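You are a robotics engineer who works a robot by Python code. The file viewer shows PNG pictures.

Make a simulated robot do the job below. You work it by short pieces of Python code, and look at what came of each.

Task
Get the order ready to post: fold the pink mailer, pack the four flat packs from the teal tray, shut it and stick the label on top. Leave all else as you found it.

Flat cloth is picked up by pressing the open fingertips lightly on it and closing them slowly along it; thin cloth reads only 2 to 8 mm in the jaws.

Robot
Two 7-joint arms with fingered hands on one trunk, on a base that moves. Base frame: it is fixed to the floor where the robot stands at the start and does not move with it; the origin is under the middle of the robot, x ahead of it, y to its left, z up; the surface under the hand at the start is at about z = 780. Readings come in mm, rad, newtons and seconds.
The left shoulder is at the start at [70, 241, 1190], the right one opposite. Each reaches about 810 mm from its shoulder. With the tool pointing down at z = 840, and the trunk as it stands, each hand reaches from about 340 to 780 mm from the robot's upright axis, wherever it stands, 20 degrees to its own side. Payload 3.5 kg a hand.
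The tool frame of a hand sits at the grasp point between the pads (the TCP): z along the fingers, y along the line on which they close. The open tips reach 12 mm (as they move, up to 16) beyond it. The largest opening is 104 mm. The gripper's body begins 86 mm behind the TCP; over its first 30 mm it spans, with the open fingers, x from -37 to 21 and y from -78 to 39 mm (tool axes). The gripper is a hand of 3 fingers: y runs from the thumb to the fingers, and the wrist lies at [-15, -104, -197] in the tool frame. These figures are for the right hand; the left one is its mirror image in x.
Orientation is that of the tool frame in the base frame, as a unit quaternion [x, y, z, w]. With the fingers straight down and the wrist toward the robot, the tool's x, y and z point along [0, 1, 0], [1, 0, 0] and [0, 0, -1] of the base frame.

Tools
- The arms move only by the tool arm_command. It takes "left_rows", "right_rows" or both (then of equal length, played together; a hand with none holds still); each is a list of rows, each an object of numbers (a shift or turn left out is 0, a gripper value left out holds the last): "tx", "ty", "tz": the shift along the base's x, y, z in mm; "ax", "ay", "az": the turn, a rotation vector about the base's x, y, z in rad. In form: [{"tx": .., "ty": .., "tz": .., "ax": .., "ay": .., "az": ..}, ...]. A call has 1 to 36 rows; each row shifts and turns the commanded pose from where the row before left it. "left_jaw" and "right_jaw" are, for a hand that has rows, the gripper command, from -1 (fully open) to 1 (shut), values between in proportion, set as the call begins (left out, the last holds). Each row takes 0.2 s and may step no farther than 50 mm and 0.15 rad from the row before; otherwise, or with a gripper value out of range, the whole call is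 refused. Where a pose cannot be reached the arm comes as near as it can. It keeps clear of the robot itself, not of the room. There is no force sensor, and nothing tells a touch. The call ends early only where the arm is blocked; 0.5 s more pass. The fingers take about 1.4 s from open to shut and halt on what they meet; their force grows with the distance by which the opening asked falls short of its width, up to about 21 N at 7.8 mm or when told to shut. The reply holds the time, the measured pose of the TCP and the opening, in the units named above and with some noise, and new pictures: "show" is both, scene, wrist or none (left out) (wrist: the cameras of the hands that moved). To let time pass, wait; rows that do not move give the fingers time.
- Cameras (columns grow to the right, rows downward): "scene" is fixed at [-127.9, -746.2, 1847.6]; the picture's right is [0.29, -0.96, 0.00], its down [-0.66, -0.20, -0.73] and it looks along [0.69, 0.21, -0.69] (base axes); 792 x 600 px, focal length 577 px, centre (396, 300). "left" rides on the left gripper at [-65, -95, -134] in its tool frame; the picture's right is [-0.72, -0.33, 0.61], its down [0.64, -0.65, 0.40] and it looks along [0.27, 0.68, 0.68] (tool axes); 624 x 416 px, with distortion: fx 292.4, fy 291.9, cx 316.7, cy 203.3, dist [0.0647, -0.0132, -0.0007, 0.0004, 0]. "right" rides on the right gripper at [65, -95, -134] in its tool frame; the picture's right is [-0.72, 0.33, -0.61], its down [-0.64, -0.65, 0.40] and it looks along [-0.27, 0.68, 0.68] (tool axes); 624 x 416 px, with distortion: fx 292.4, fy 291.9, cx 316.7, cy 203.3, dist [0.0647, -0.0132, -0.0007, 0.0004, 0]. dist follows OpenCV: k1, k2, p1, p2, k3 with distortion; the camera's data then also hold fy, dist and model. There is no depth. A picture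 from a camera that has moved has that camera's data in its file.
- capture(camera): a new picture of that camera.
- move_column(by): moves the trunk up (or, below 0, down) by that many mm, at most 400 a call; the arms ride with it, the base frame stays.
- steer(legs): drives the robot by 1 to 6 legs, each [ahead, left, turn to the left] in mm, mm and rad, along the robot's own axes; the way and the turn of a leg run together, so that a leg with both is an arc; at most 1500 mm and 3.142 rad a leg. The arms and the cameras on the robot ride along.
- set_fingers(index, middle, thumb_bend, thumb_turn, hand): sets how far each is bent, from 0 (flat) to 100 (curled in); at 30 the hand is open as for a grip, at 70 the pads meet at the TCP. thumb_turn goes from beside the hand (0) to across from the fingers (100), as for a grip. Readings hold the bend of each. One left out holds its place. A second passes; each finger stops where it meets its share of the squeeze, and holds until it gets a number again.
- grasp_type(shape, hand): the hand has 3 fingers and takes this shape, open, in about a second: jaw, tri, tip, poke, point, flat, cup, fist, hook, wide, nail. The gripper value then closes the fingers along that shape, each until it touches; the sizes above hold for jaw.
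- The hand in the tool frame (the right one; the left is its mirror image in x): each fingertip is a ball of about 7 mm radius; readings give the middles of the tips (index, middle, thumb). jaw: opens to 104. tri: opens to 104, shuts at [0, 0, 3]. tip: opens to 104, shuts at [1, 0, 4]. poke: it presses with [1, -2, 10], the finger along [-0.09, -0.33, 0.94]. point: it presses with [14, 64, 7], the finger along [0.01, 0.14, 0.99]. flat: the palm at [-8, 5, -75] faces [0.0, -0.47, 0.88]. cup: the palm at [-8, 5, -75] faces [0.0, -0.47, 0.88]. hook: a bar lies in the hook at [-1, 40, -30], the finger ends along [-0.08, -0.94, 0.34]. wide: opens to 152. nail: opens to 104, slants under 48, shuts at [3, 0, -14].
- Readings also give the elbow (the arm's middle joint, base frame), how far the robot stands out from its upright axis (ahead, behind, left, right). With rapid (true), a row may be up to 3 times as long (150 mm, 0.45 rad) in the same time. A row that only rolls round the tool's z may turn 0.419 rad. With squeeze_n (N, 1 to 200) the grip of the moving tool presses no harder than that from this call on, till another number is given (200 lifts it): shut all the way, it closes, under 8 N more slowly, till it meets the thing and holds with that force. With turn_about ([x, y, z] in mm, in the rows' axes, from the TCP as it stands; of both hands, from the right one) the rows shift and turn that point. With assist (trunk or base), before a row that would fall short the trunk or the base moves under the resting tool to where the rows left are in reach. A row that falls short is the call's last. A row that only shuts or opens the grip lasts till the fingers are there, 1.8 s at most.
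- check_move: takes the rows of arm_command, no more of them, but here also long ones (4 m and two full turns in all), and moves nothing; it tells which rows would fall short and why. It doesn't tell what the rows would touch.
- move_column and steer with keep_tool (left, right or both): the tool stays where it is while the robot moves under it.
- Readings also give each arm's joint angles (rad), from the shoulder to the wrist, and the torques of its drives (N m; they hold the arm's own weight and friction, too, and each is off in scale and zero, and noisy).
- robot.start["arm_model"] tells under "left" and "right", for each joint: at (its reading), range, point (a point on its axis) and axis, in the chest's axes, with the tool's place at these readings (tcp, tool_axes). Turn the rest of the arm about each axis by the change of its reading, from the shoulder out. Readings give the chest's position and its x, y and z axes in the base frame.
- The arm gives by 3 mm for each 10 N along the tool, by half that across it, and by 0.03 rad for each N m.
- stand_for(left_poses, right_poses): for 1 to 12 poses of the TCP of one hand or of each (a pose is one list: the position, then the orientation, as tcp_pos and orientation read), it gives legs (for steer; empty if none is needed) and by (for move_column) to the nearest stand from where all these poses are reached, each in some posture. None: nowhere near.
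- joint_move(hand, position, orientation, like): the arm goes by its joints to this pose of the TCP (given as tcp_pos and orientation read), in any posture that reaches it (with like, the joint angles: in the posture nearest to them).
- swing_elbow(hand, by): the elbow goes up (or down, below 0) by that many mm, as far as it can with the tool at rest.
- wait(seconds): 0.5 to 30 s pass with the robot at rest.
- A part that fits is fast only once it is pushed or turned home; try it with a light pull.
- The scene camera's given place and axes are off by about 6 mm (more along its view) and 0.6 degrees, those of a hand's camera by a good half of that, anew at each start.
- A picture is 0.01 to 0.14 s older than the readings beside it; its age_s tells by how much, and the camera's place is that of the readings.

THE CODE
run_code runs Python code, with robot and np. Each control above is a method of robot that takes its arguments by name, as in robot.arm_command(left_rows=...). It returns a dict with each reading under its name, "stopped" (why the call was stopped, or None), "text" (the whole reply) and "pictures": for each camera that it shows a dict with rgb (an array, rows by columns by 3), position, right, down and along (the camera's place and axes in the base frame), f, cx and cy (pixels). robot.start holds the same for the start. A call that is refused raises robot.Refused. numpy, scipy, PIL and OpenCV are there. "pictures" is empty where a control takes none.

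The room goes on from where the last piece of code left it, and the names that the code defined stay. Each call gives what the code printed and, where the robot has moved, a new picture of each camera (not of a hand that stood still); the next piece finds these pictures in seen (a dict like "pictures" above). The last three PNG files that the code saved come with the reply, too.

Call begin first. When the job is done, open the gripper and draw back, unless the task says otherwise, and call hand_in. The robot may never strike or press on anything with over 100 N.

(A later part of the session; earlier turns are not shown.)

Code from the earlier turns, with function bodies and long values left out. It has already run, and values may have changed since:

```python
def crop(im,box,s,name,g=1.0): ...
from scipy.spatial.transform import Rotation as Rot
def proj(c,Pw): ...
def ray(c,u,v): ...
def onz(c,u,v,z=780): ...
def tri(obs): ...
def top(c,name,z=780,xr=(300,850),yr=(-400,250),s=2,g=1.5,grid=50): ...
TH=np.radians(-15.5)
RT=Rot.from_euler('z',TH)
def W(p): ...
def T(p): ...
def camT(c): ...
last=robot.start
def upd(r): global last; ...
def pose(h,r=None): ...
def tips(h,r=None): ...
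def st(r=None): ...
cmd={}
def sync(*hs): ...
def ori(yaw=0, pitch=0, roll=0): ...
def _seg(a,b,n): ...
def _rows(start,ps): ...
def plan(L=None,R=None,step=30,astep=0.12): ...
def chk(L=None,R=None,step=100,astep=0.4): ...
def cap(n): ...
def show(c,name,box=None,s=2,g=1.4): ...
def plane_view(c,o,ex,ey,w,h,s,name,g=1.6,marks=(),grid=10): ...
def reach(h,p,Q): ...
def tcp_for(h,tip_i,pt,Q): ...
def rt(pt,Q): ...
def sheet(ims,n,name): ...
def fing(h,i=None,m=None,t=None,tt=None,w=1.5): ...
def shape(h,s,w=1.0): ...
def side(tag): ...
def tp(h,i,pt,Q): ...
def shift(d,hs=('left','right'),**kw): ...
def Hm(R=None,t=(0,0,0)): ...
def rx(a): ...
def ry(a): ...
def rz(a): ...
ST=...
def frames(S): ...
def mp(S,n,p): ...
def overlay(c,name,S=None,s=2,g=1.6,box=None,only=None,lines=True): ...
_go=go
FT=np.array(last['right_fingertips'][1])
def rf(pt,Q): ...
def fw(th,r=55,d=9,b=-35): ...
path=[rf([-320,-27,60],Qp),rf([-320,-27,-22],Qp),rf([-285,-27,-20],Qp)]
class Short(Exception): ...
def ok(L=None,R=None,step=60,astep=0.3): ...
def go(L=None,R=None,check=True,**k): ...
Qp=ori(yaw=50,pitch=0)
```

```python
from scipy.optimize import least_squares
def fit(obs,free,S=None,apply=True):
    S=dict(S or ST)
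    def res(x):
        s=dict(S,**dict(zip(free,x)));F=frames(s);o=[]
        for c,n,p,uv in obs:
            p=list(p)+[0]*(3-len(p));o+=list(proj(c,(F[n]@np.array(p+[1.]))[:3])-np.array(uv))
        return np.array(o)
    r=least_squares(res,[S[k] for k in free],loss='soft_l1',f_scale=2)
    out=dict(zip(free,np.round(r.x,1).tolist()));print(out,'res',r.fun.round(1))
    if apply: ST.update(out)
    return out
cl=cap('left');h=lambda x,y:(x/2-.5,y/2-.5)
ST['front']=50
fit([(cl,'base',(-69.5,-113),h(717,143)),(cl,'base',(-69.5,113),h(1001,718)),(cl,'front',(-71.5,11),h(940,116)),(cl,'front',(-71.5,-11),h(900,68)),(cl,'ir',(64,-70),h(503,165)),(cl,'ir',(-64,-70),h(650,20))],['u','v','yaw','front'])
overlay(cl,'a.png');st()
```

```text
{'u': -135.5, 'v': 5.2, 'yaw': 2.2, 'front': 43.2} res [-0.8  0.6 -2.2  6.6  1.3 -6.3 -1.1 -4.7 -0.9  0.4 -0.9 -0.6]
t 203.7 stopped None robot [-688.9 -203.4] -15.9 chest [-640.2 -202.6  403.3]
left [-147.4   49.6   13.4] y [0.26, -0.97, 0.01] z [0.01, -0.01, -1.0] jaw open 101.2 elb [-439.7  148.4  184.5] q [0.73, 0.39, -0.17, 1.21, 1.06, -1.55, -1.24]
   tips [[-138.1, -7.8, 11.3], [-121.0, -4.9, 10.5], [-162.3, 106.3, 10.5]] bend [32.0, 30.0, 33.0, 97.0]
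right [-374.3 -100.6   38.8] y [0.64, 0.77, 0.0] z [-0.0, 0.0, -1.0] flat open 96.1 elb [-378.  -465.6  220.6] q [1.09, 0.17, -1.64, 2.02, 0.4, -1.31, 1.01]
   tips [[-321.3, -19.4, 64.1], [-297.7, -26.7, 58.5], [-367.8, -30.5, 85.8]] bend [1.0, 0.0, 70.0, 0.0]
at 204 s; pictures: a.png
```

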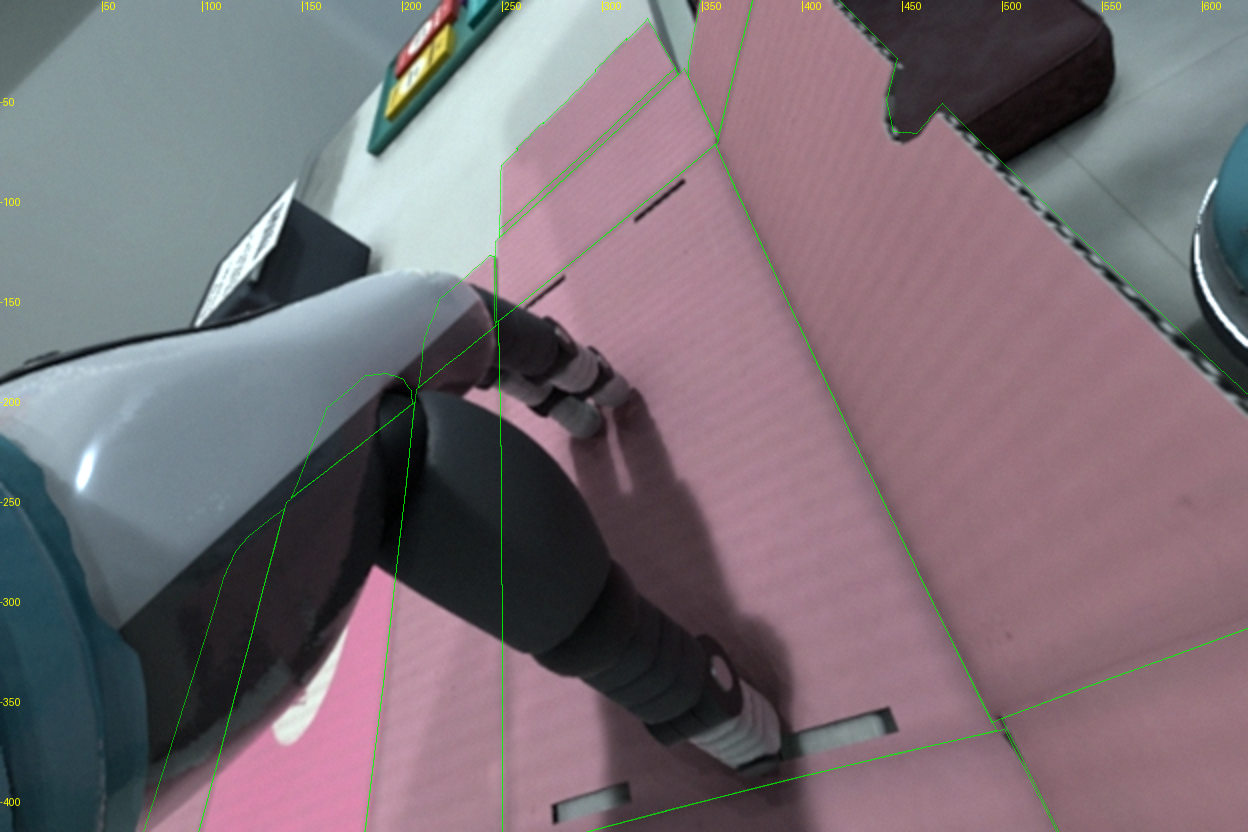

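```python
AM=robot.start['arm_model']
def fk(h,q,r=None):
    r=r or last;m=AM[h];M=np.eye(4);pts=[];axs=[]
    for i in range(7):
        p=np.array(m['point'][i]);a=np.array(m['axis'][i]);a=a/np.linalg.norm(a)
        pts.append((M@np.append(p,1))[:3]);axs.append(M[:3,:3]@a)
        Rm=Rot.from_rotvec(a*(q[i]-m['at'][i])).as_matrix();J=np.eye(4);J[:3,:3]=Rm;J[:3,3]=p-Rm@p;M=M@J
    tcp=(M@np.append(m['tcp'],1))[:3];ax=M[:3,:3]@np.array(m['tool_axes']).T
    A=RT.inv().as_matrix()@np.array(r['chest axes']).T;ch=T(r['chest position'])
    return ch+A@tcp,A@ax,[ch+A@p for p in pts],[A@a for a in axs]
def force(h,dtau,pt,r=None):
    r=r or last;_,_,pts,axs=fk(h,r[h+'_joint angles'],r)
    J=np.array([np.cross(a,(np.asarray(pt)-p)/1000) for p,a in zip(pts,axs)])
    w=1/np.array([1,1,.7,.7,.15,.15,.1]);return np.linalg.lstsq(J*w[:,None],np.asarray(dtau)*w,rcond=None)[0]
print(fk('right',last['right_joint angles'])[0],pose('right')[0])
t0=np.array(last['right_joint torques']);print(t0)
print('push',force('right',np.array([13.04,-2.23,8.09,2.02,-1.56,0.64,0.14])-t0,tips('right')[1]))
tl=np.array(last['left_joint torques'])
shift([0,0,15],hs=['left']);shift([0,0,-4],hs=['left'])
print(tl,last['left_joint torques'],'hold',force('left',tl-np.array(last['left_joint torques']),pose('left')[0]))
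```

```text
[-373.  -100.6   39.1] [-374.3 -100.6   38.8]
[ 8.8 -2.9  5.3  2.7 -0.4  0.3 -0. ]
push [4.  1.6 2.8]
  left at [-148.5   50.2   25.8] err [-1.5  0.2  1.8] rot [ 0.1 -0.2 -0.1] open 101.2
  left at [-148.    49.8   22.8] err [-1.  -0.2  2.8] rot [ 0.  -0.1 -0.1] open 101.2
[ 8.9  2.7  1.8  4.2 -0.1 -0.2  0.1] [11.15, 2.24, 3.39, 5.66, 0.47, 0.24, 0.06] hold [-1.5  0.4 -4.7]
at 205 s; pictures: scene, left
```

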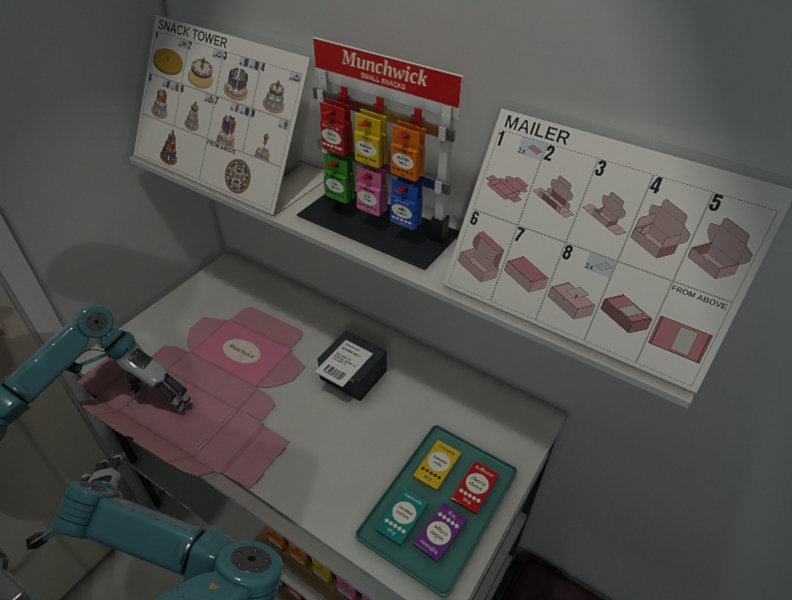

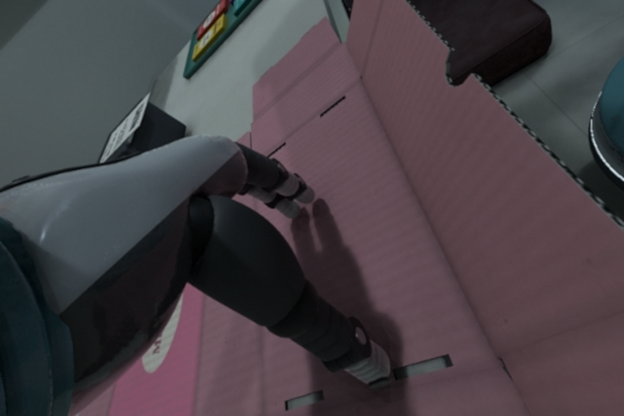

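```python
def press(h,depth,zc,Q=None,xy=None):
    # from free air: settle 10 mm above contact height zc, then command depth below it
    p=cmd[h][0].copy()
    if xy is not None:p[:2]=xy
    k='L' if h=='left' else 'R'
    go(**{k:([p[0],p[1],zc+16],Q)},quiet=True);sync(h)
    go(**{k:([p[0],p[1],zc+8],Q)},quiet=True);t0=np.array(last[h+'_joint torques']);e0=pose(h)[0]-cmd[h][0]
    go(**{k:([p[0],p[1],zc-depth-e0[2]],Q)},step=7,quiet=True)
    print(' press',h,pose(h)[0],'give',pose(h)[0]-cmd[h][0]-e0,'F',force(h,np.array(last[h+'_joint torques'])-t0,pose(h)[0]),last[h+'_bend'])
press('left',7,14,ori(yaw=-80),(-135,42))
go(R=rf(fw(40,r=58,d=14),Qp));sync('right')
go(R=[rf(fw(t,r=58),Qp) for t in (45,60,75,90,100,108,116)],step=10)
print(tips('right')[1],fw(116,58),force('right',np.array(last['right_joint torques'])-t0,tips('right')[1]))
c1=cap('left');overlay(c1,'a.png',dict(ST,front=116))
go(R=[rf(fw(t,r=58),Qp) for t in (100,80,60)],step=10)
c2=cap('left');overlay(c2,'b.png',dict(ST,front=90));overlay(cap('right'),'c.png',dict(ST,front=90),g=2)
```

```text
press left [-134.2   41.3   12.8] give [ 1.7 -0.1  5.8] F [  2.   -1.4 -12.9] [32.0, 30.0, 30.0, 97.0]
  right at [-331.1 -106.7    6.2] err [ 1.9  2.1 -1.6] rot [0.  0.2 0.1] open 96.1
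  right at [-263.  -105.9   38.4] err [-0.7  0.1  1.1] rot [0.1 0.1 0.5] open 96.1
[-184.9  -27.5   62. ] [-186.3  -31.8   57.6] [ 2.9 -1.   2.5]
  right at [-316.9 -109.7   26.6] err [-0.5 -1.6 -0.3] rot [ 0.1  0.1 -0. ] open 96.1
at 215 s; pictures: scene, right, left, a.png, b.png, c.png
```

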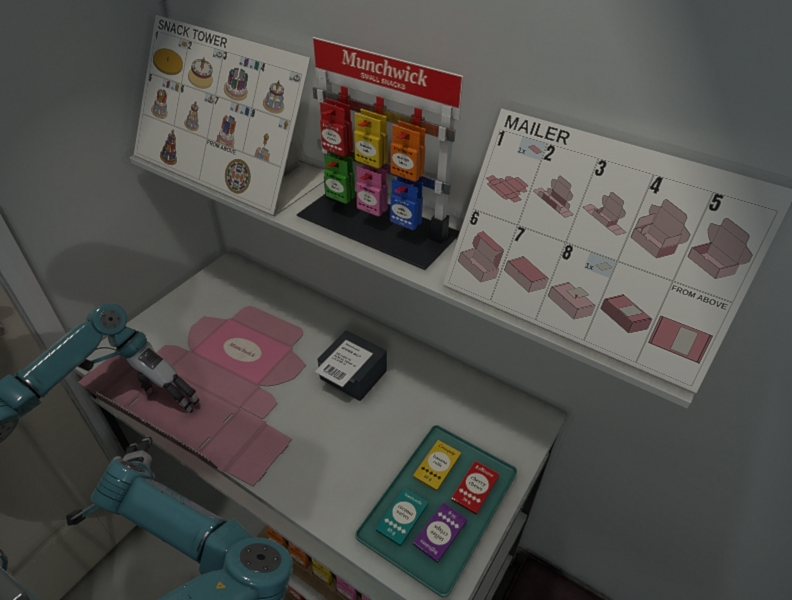

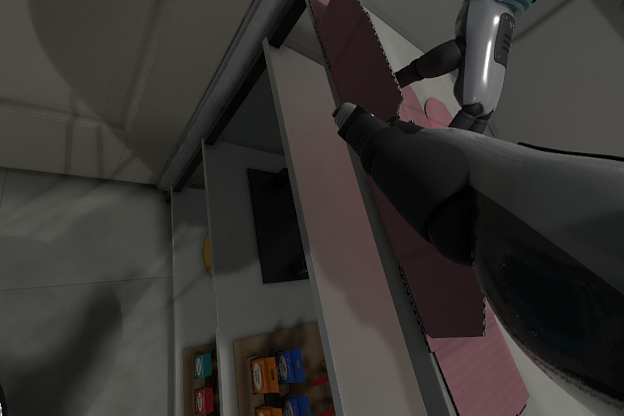

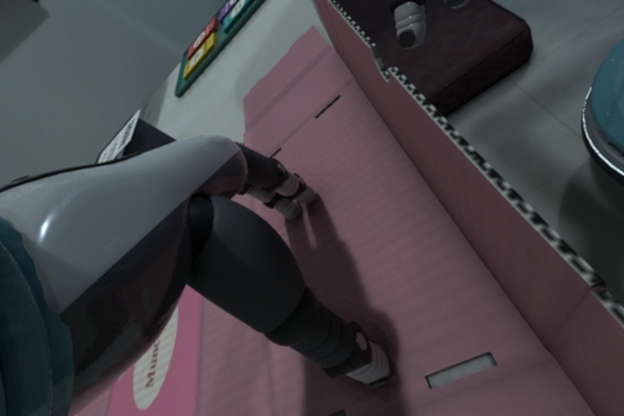

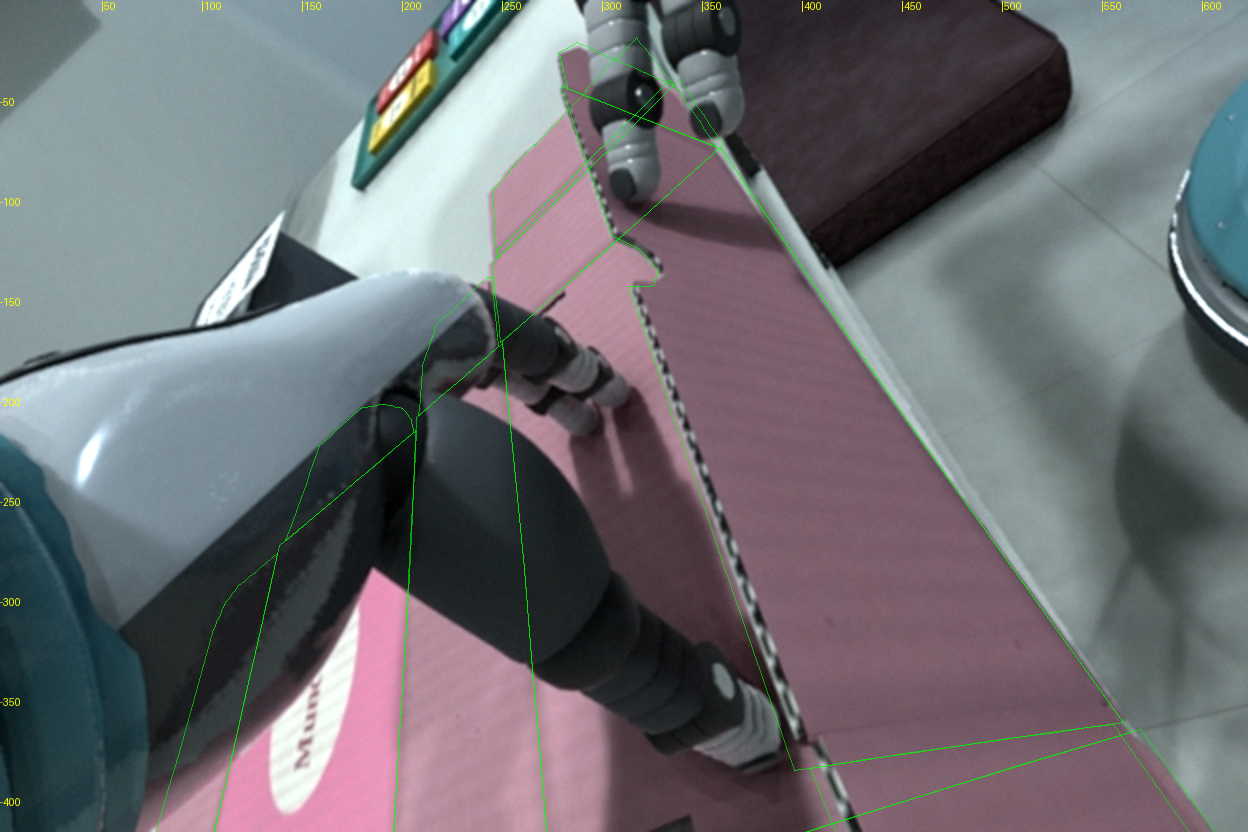

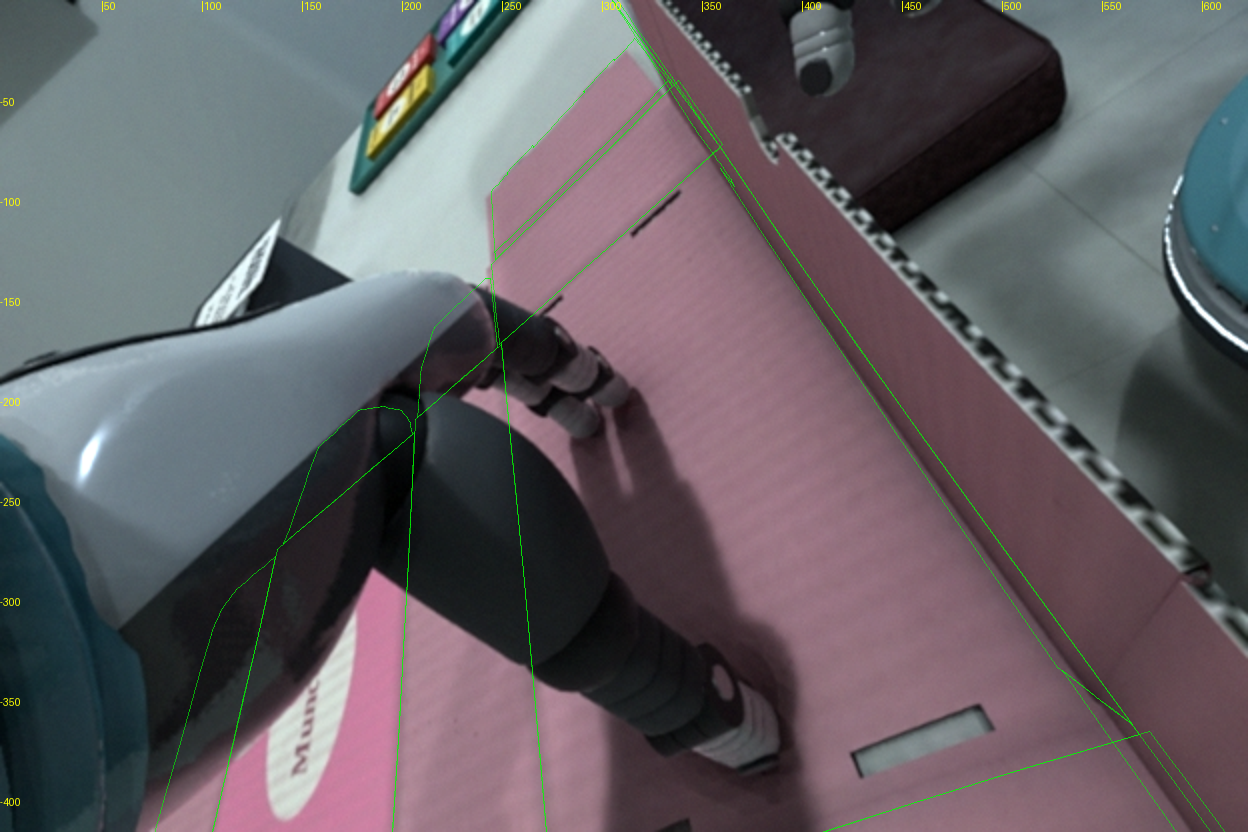

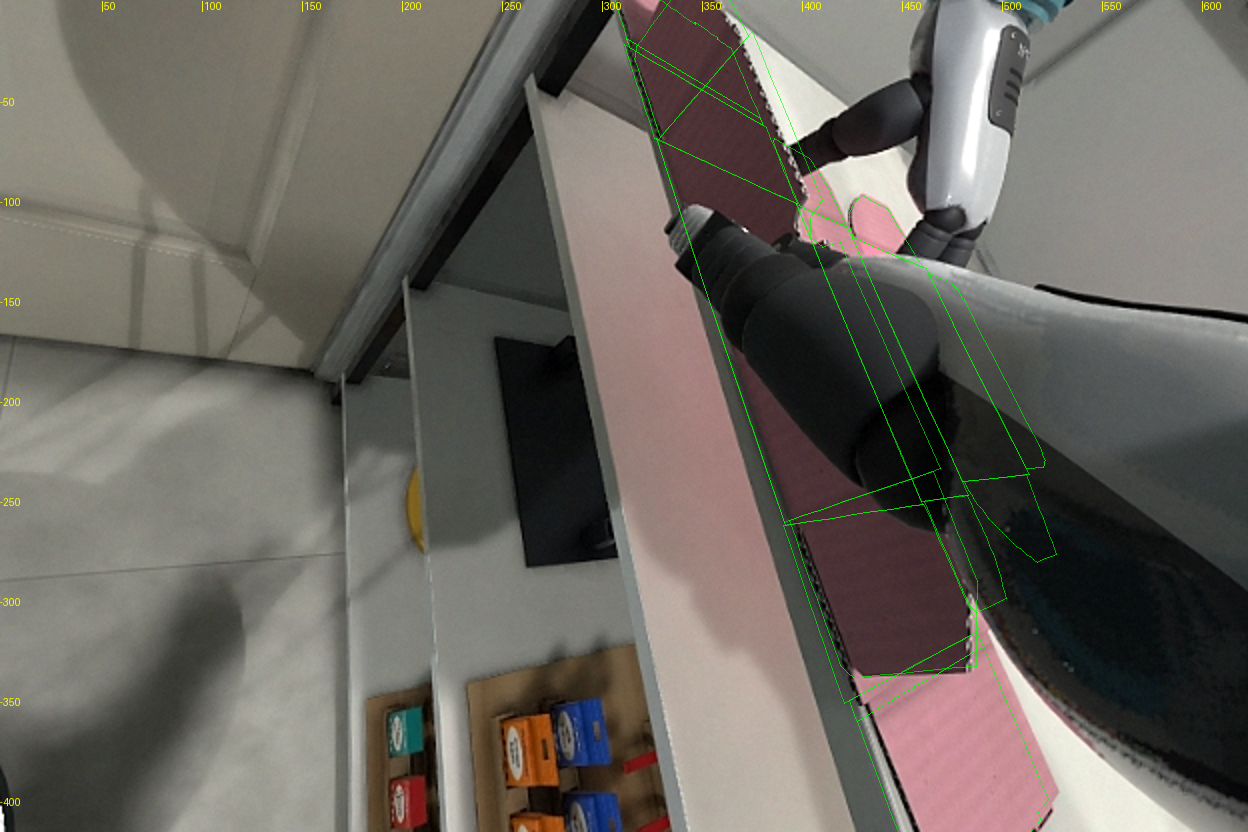

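```python
fit([(c2,'base',(-69.5,-113),h(719,148)),(c2,'front',(-71.5,11),h(783,138)),(c2,'front',(-71.5,111.5),h(1205,566)),(c2,'ir',(64,-70),h(487,200)),(c2,'ir',(-64,-70),h(628,52)),(c2,'base',(-69.5,113),h(1128,730))],['u','v','yaw','front'],S=dict(ST,front=80))
shift([0,0,20],hs=['left']);sync('left')
press('left',7,14,ori(yaw=-85),(-120,42))
go(R=[rf(fw(t,r=56),Qp) for t in (75,90,100,110,118,125,131)],step=10)
c1=cap('left');overlay(c1,'a.png',dict(ST,front=131))
upd(robot.wait(seconds=5))
go(R=[rf(fw(t,r=56),Qp) for t in (115,100,80,65)],step=10)
c2=cap('left');overlay(c2,'b.png',dict(ST,front=90))
upd(robot.wait(seconds=20))
c3=cap('left');overlay(c3,'c.png',dict(ST,front=90))
```

```text
{'u': -133.9, 'v': 3.4, 'yaw': 3.1, 'front': 78.7} res [-3.7  1.  -6.2 -8.7  0.8  2.6 -0.7 -1.7 -0.8 -3.3 -0.4 -8.1]
  left at [-136.    41.3   26.2] err [-1.  -0.7 -1.3] rot [0.1 0.1 0.1] open 94.3
 press left [-120.9   41.8   14.3] give [-0.3 -0.7  7.3] F [  0.4  -0.8 -10.5] [32.0, 30.0, 35.0, 97.0]
  right at [-248.6 -109.5   31.7] err [-1.1 -1.6  2.3] rot [ 0.3 -0.2  0.6] open 96.1
  right at [-309.4 -111.5   26.9] err [-0.2 -0.3 -1.2] rot [ 0.1  0.1 -0.2] open 96.1
at 254 s; pictures: scene, right, left, a.png, b.png, c.png
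```

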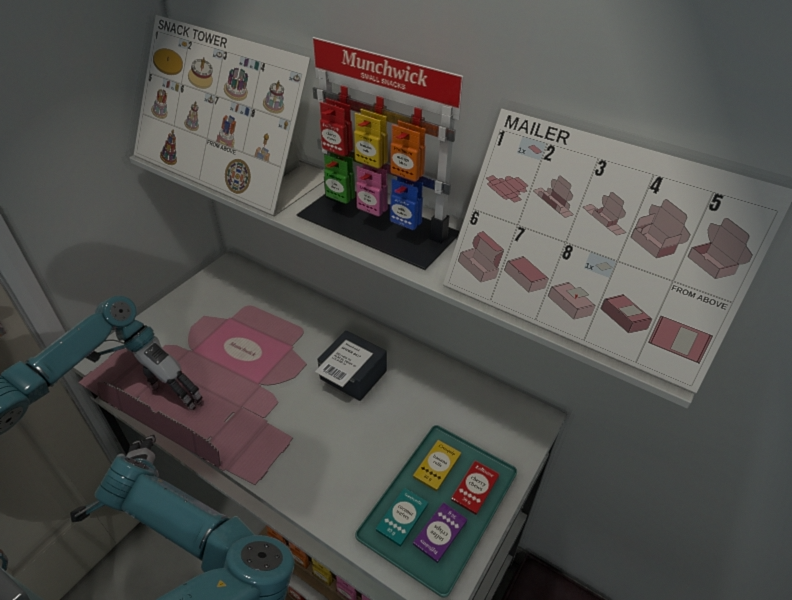

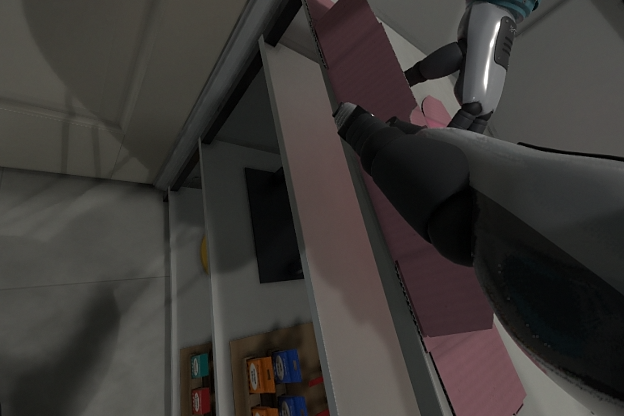

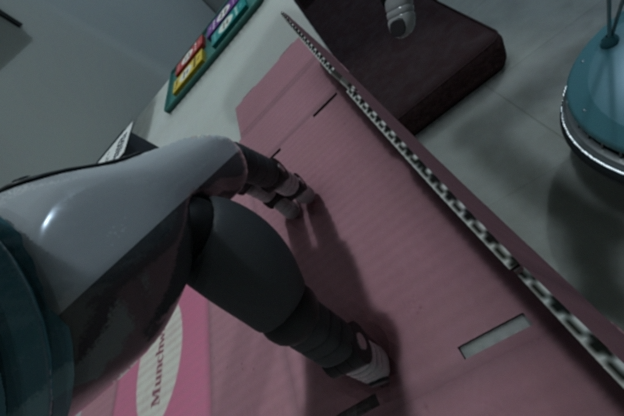

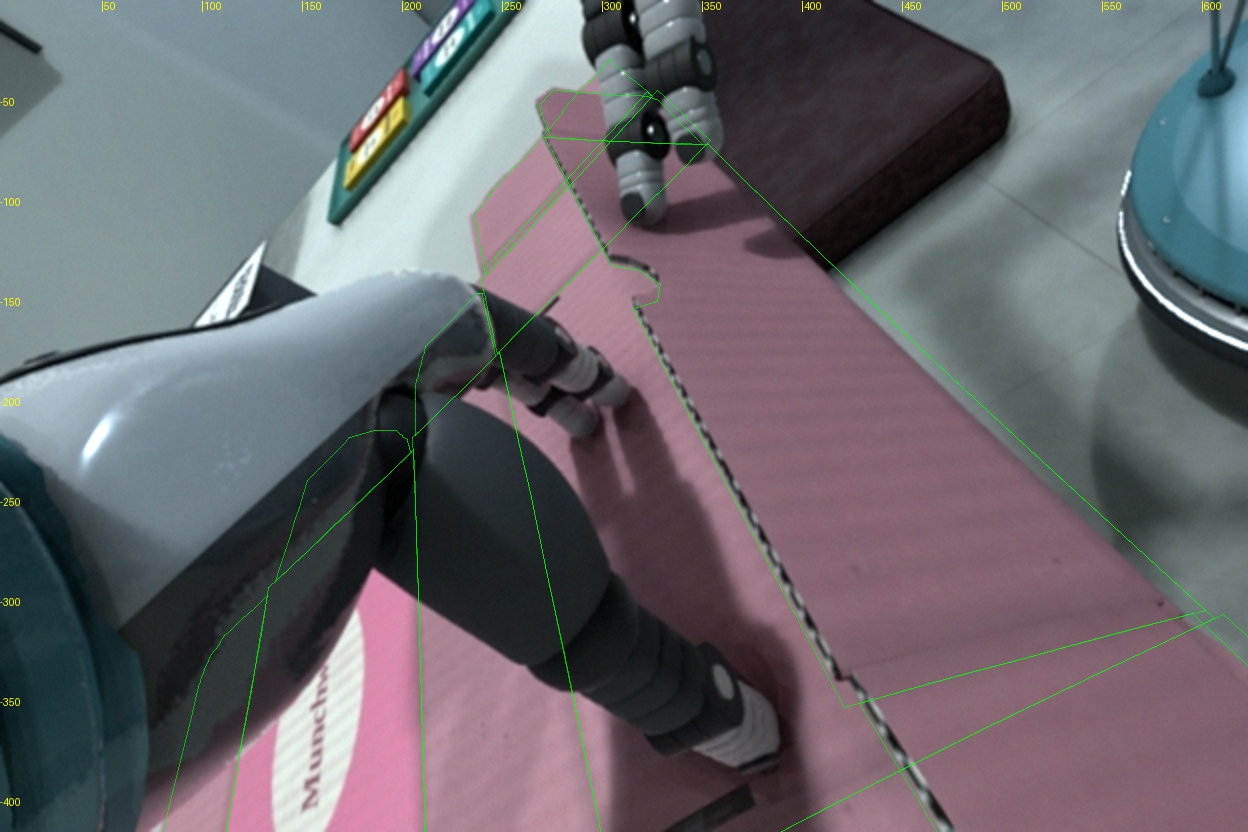

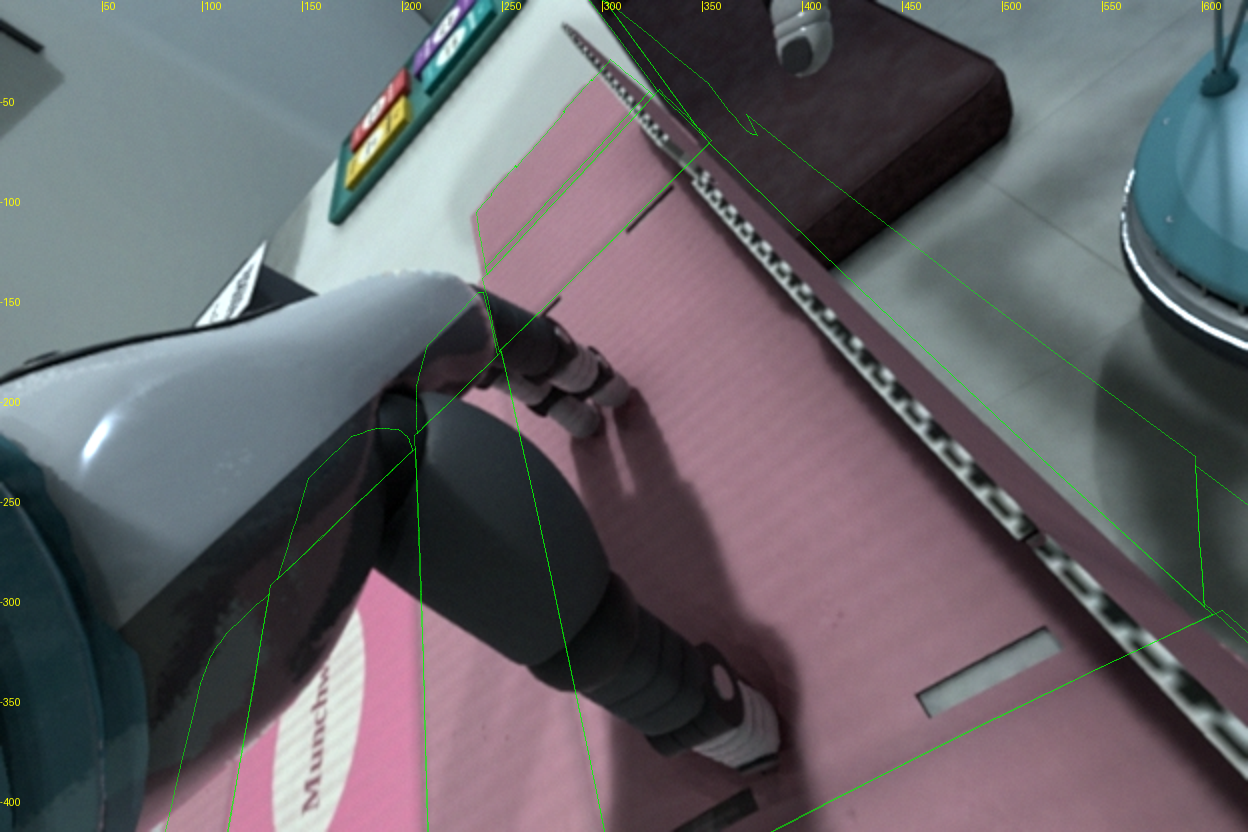

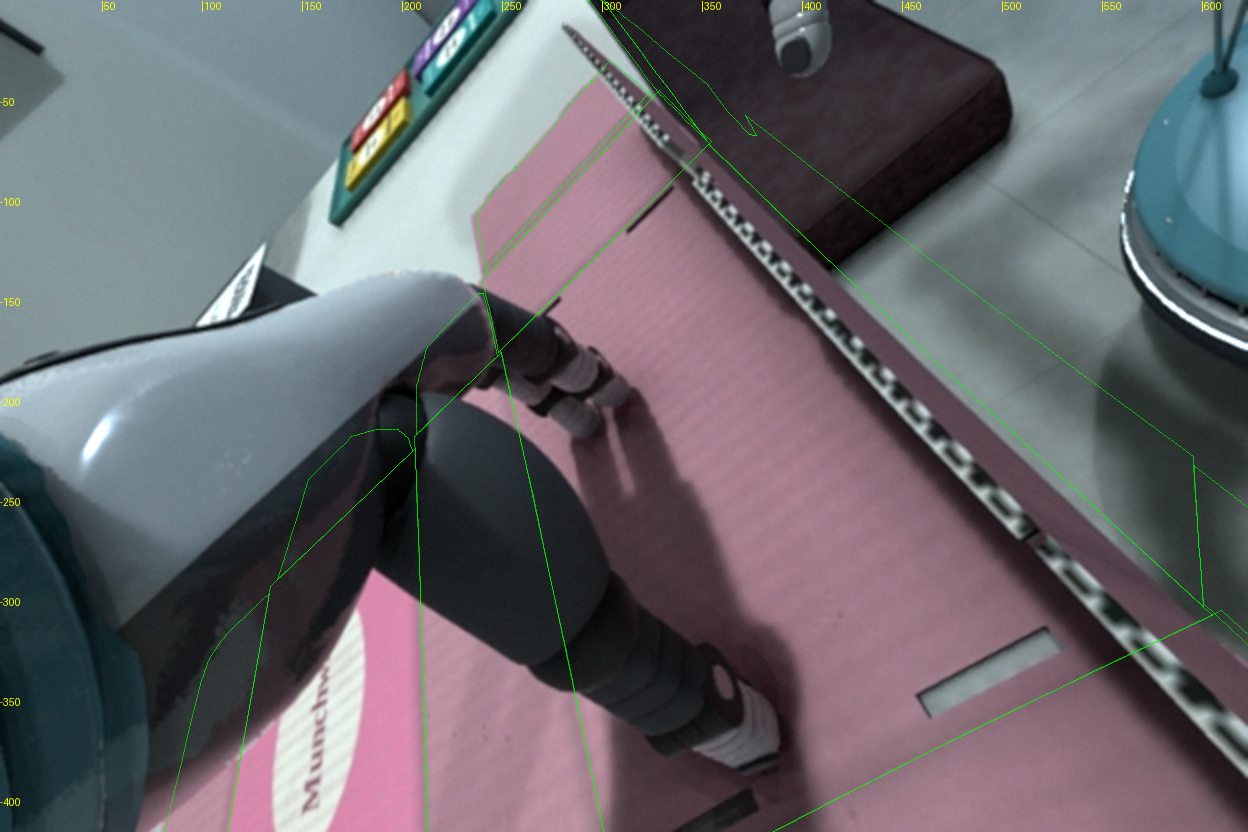

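```python
fit([(c3,'front',(-71.5,11),h(695,178)),(c3,'front',(-71.5,111.5),h(1035,540)),(c3,'efr',(-55,-65),h(565,26))],['front'],S=dict(ST,front=100))
shift([0,0,25],hs=['left']);sync('left')
go(L=([-130,60,130],None),R=([-300,-190,120],ori(yaw=40)))
go(L=([-190,110,150],ori(yaw=-25)))
shape('right','point',2);sync()
go(R=([-220,-170,150],ori(yaw=25)))
cl=cap('left');cr=cap('right');overlay(cl,'a.png');overlay(cr,'b.png',g=2);st()
```

```text
{'front': 102.6} res [-0.4 -0.9  0.9  5.   3.8  0.1]
  left at [-121.7   42.6   32. ] err [-1.7  0.6  0.5] rot [-0.1  0.1  0.1] open 94.4
  left at [-130.6   61.2  129.9] err [-0.6  1.2 -0.1] rot [ 0.1  0.  -0. ] open 94.7
  right at [-299.  -192.6  120.3] err [ 1.  -2.6  0.3] rot [-0.1 -0.2  0.1] open 96.1
  left at [-189.2  110.8  151. ] err [0.8 0.8 1. ] rot [ 0.1 -0.2  0.2] open 94.7
  !! left elbow [-496.1  206.1  176.2]
  right at [-221.  -168.4  150.8] err [-1.   1.6  0.8] rot [0.4 0.4 0.2] open 96.0
t 266.0 stopped None robot [-689.  -203.4] -15.9 chest [-639.2 -203.9  402.1]
left [-189.   110.3  151.1] y [0.91, -0.42, -0.0] z [0.0, 0.01, -1.0] jaw open 94.7 elb [-497.4  203.4  181.2] q [0.53, 0.59, 0.04, 1.97, 0.84, -1.66, -0.13]
   tips [[-139.1, 80.5, 148.1], [-130.4, 94.8, 147.2], [-243.5, 134.8, 149.9]] bend [32.0, 30.0, 35.0, 97.0]
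right [-221.  -168.4  150.8] y [0.91, 0.43, -0.0] z [-0.01, 0.01, -1.0] point open 96.0 elb [-341.6 -502.   300.9] q [1.37, 0.28, -1.37, 1.9, 0.71, -1.46, 1.09]
   tips [[-169.8, -128.9, 151.6], [-223.0, -180.6, 208.0], [-201.4, -140.2, 178.2]] bend [29.0, 100.0, 98.0, 87.0]
at 267 s; pictures: scene, right, left, a.png, b.png
```

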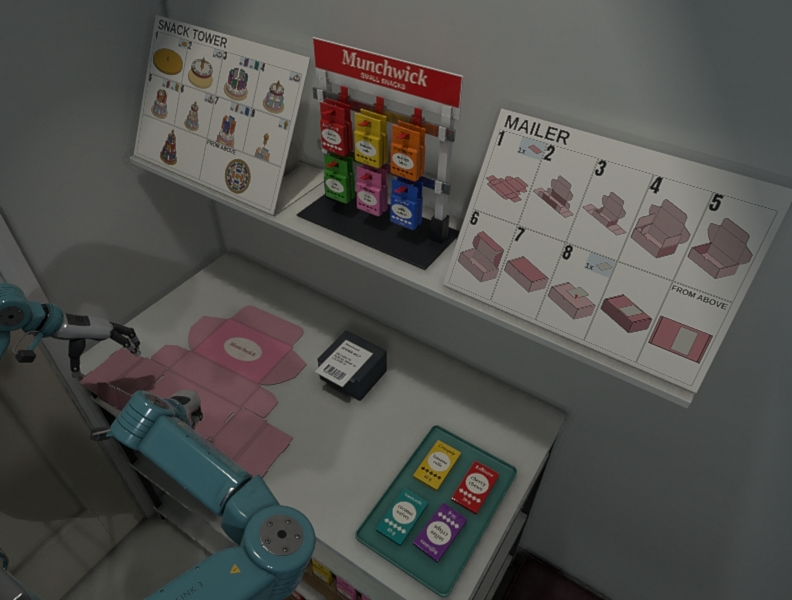

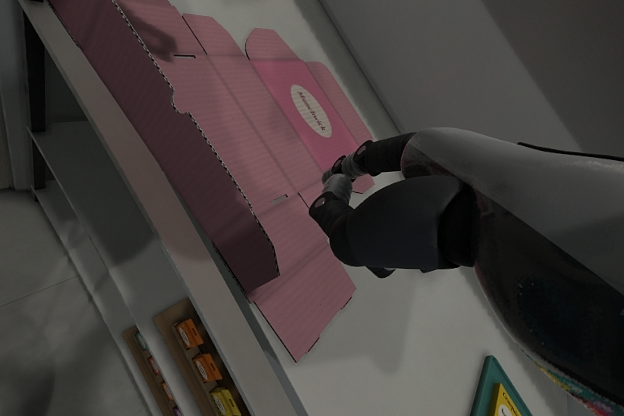

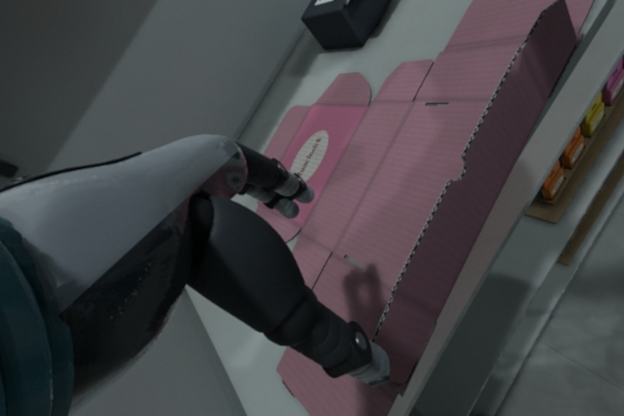

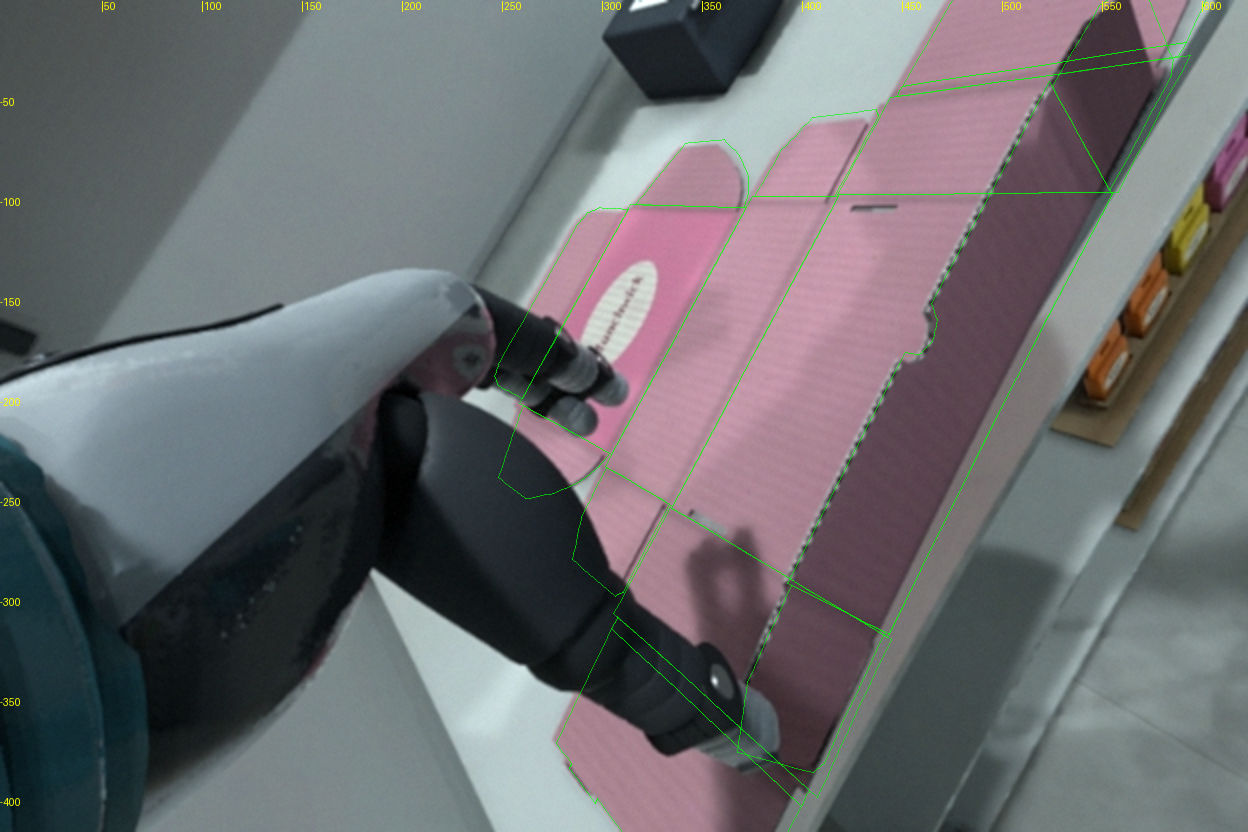

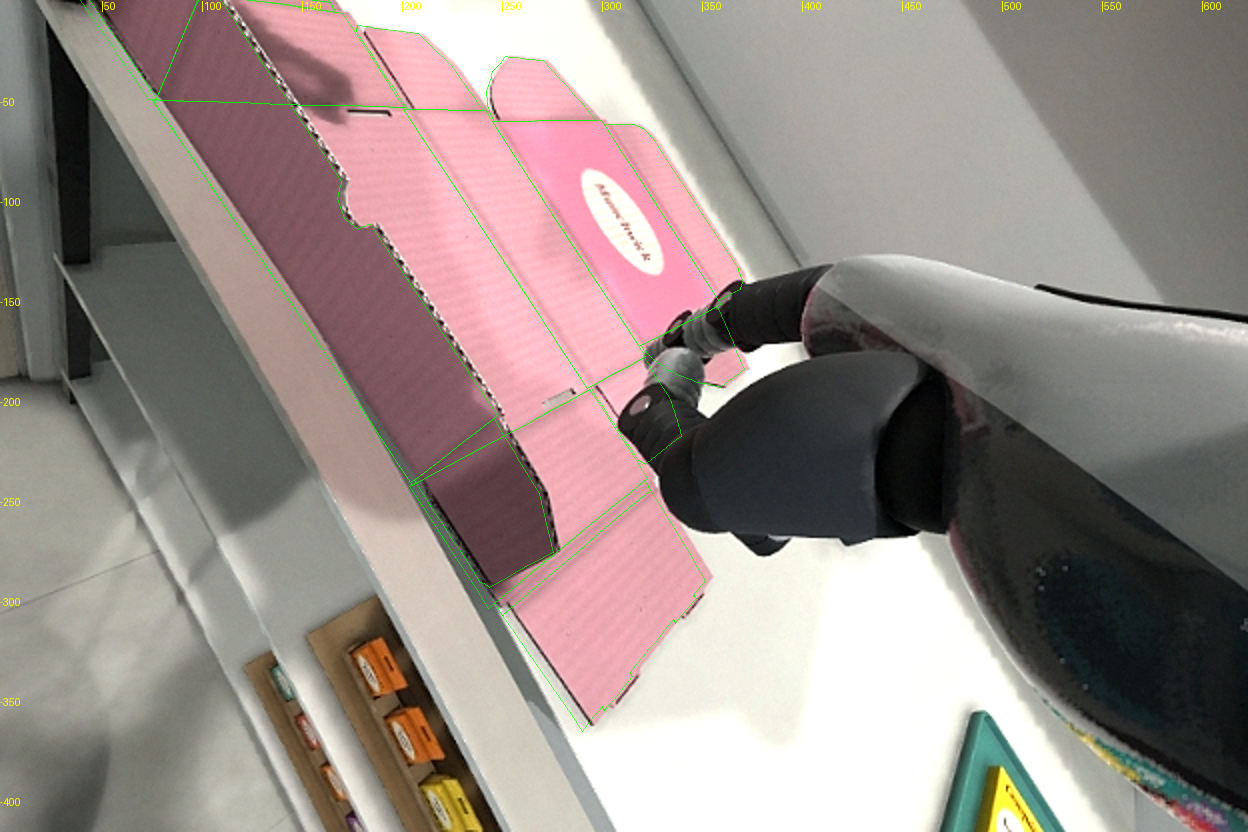

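```python
def goto_base(u,v,hd,keep='both'):
    x,y,th=last['robot x, y, heading'];tgt=W([u,v,0])[:2];d=tgt-np.array([x,y])
    c,s=np.cos(th),np.sin(th);a,l=c*d[0]+s*d[1],-s*d[0]+c*d[1];dt=TH+np.radians(hd)-th
    legs=[[float(a),float(l),0.]]+([[0.,0.,float(dt)]] if abs(dt)>0.01 else [])
    r=upd(robot.steer(legs=legs,**({'keep_tool':keep} if keep else {})));sync()
    print('base',r['stopped'],T(list(r['robot x, y, heading'][:2])+[780])[:2],round(np.degrees(r['robot x, y, heading'][2]-TH),1),'elbows',T(r['left_elbow']),T(r['right_elbow']))
    if r['stopped']: raise Short(r['stopped'])
fit([(cl,'ebr',(3,0),h(827,201)),(cl,'ebl',(3,0),h(665,505)),(cl,'il',(64,70),h(557,740)),(cl,'front',(-71.5,111.5),h(790,580)),(cl,'front',(-71.5,11),h(898,363)),
     (cr,'ir',(64,-70),h(712,577)),(cr,'ir',(-64,-70),h(592,723)),(cr,'ebl',(3,0),h(413,108)),(cr,'efr',(-55,-65),h(558,551)),(cr,'front',(-71.5,-11),h(378,228))],['u','v','yaw','front'])
go(L=([-150,30,150],ori(yaw=0)),R=([-130,-300,150],ori(yaw=40)))
shape('right','flat',1)
goto_base(-560,-255,12);st()
```

```text
{'u': -129.9, 'v': 3.3, 'yaw': 3.6, 'front': 100.8} res [ 0.3 -2.   0.6 -1.3 -1.1  0.8 -2.1 -0.1  2.  -7.  -0.9 -1.  -0.4 -0.  -0.8  0.5  1.2 -0.9 -1.1 -1.8]
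  left at [-149.5   29.2  149.7] err [ 0.5 -0.8 -0.3] rot [-0.1  0.2  0.2] open 94.7
  right at [-130.5 -300.8  150.1] err [-0.5 -0.8  0.1] rot [ 0.5 -0.  -0.3] open 96.0
base None [-560.1 -253.9] 12.1 elbows [-435.1  122.2  146.2] [-211.5 -654.5  319.1]
t 278.3 stopped None robot [-560.1 -253.9] -3.4 chest [-509.4 -243.   401.6]
left [-149.9   29.2  148.7] y [1.0, 0.0, -0.01] z [-0.01, 0.0, -1.0] jaw open 94.7 elb [-435.1  122.2  146.2] q [0.54, 0.37, -0.27, 2.28, 0.41, -1.86, 0.34]
   tips [[-92.1, 23.3, 145.4], [-90.2, 40.0, 144.5], [-209.6, 28.3, 147.8]] bend [32.0, 30.0, 35.0, 97.0]
right [-130.9 -298.5  149.2] y [0.77, 0.64, 0.0] z [-0.0, 0.01, -1.0] flat open 0.0 elb [-211.5 -654.5  319.1] q [1.27, 0.93, -1.3, 2.4, 0.8, -1.31, 0.97]
   tips [[-65.3, -227.6, 173.2], [-42.6, -238.6, 168.0], [-113.8, -231.5, 196.9]] bend [0.0, 0.0, 70.0, 0.0]
at 279 s; pictures: scene, right, left
```

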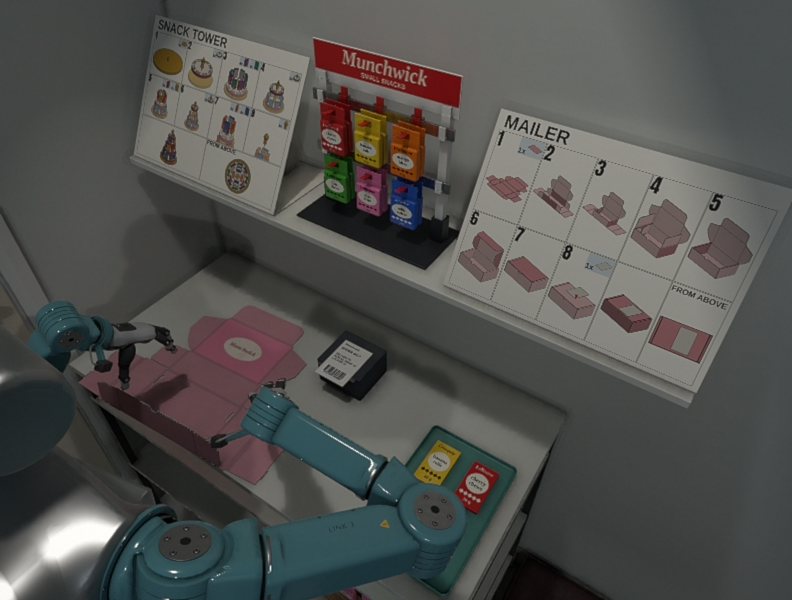

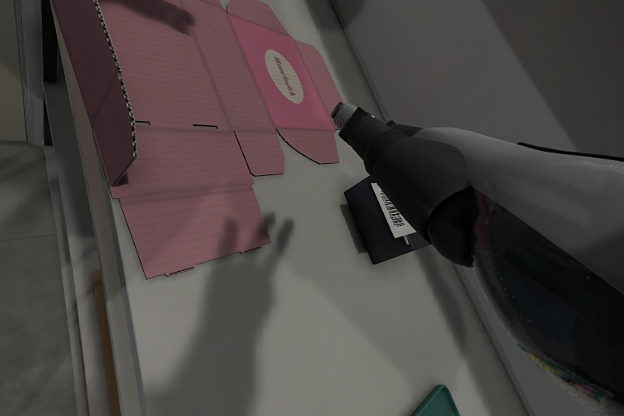

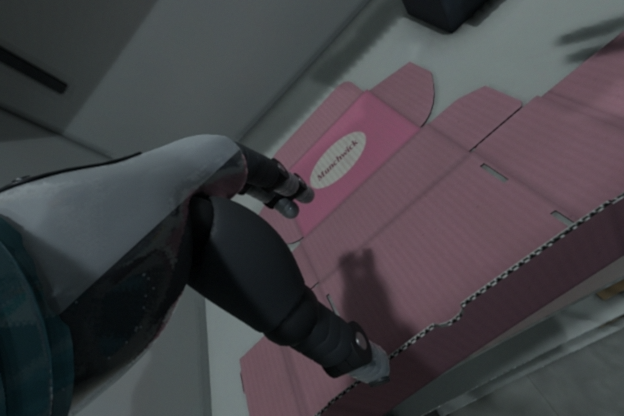

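```python
def jawv(w): return float(1-2*w/104)
Qg=ori(yaw=3.6,pitch=-10);pg=mp(ST,'front',(-44,0,-1));print(pg)
go(L=(pg+[10,0,70],Qg),lj=jawv(45));sync('left')
go(L=(pg,Qg),step=15)
go(L=(pg,Qg),lj=1,squeeze_n=200);upd(robot.wait(seconds=0.5));print(last['left_opening'],tips('left'))
go(L=(pg+[4,0,58],Qg),step=8)
go(R=rf([10,-200,60],ori(yaw=65,pitch=8)))
cr=cap('right');overlay(cr,'a.png',g=2);st()
```

```text
[-192.    -0.6   44.9]
  left at [-182.9    0.   114.8] err [-0.9  0.6 -0.1] rot [ 0.1 -0.   0.2] open 54.7
  left at [-190.6   -0.2   45.4] err [1.4 0.5 0.5] rot [0.  0.  0.1] open 44.5
  left at [-190.7   -0.2   45.4] err [1.3 0.4 0.5] rot [-0.  -0.1  0.1] open 0.0
0.0 [[-188.8   -6.4   40.7]
 [-187.4   11.1   41.6]
 [-199.2   -0.5   43.9]]
  left at [-188.2   -0.4  103.7] err [-0.2  0.2  0.8] rot [ 0.1 -0.  -0.2] open 0.0
  right at [ -41.9 -288.4   25. ] err [ 0.7 -0.5 -0.2] rot [ 0.1  0.  -0.1] open 0.0
t 290.1 stopped None robot [-560.1 -253.9] -3.4 chest [-509.3 -243.   401.6]
left [-188.2   -0.4  103.5] y [0.98, 0.06, -0.17] z [-0.17, -0.01, -0.98] jaw open 0.0 elb [-447.1  103.2  131.8] q [0.46, 0.33, -0.38, 2.28, 0.33, -1.96, 0.44]
   tips [[-186.3, -6.6, 98.7], [-184.4, 11.5, 99.3], [-196.7, -0.6, 102.0]] bend [70.0, 71.0, 70.0, 100.0]
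right [ -41.9 -288.4   25. ] y [0.42, 0.9, 0.14] z [0.06, 0.13, -0.99] flat open 0.0 elb [-214.  -644.1  293.8] q [1.19, 0.88, -1.52, 1.78, 1.12, -0.51, 0.05]
   tips [[-13.0, -200.9, 62.4], [11.1, -200.0, 58.6], [-58.1, -226.7, 79.8]] bend [0.0, 0.0, 70.0, 0.0]
at 290 s; pictures: scene, right, left, a.png
```

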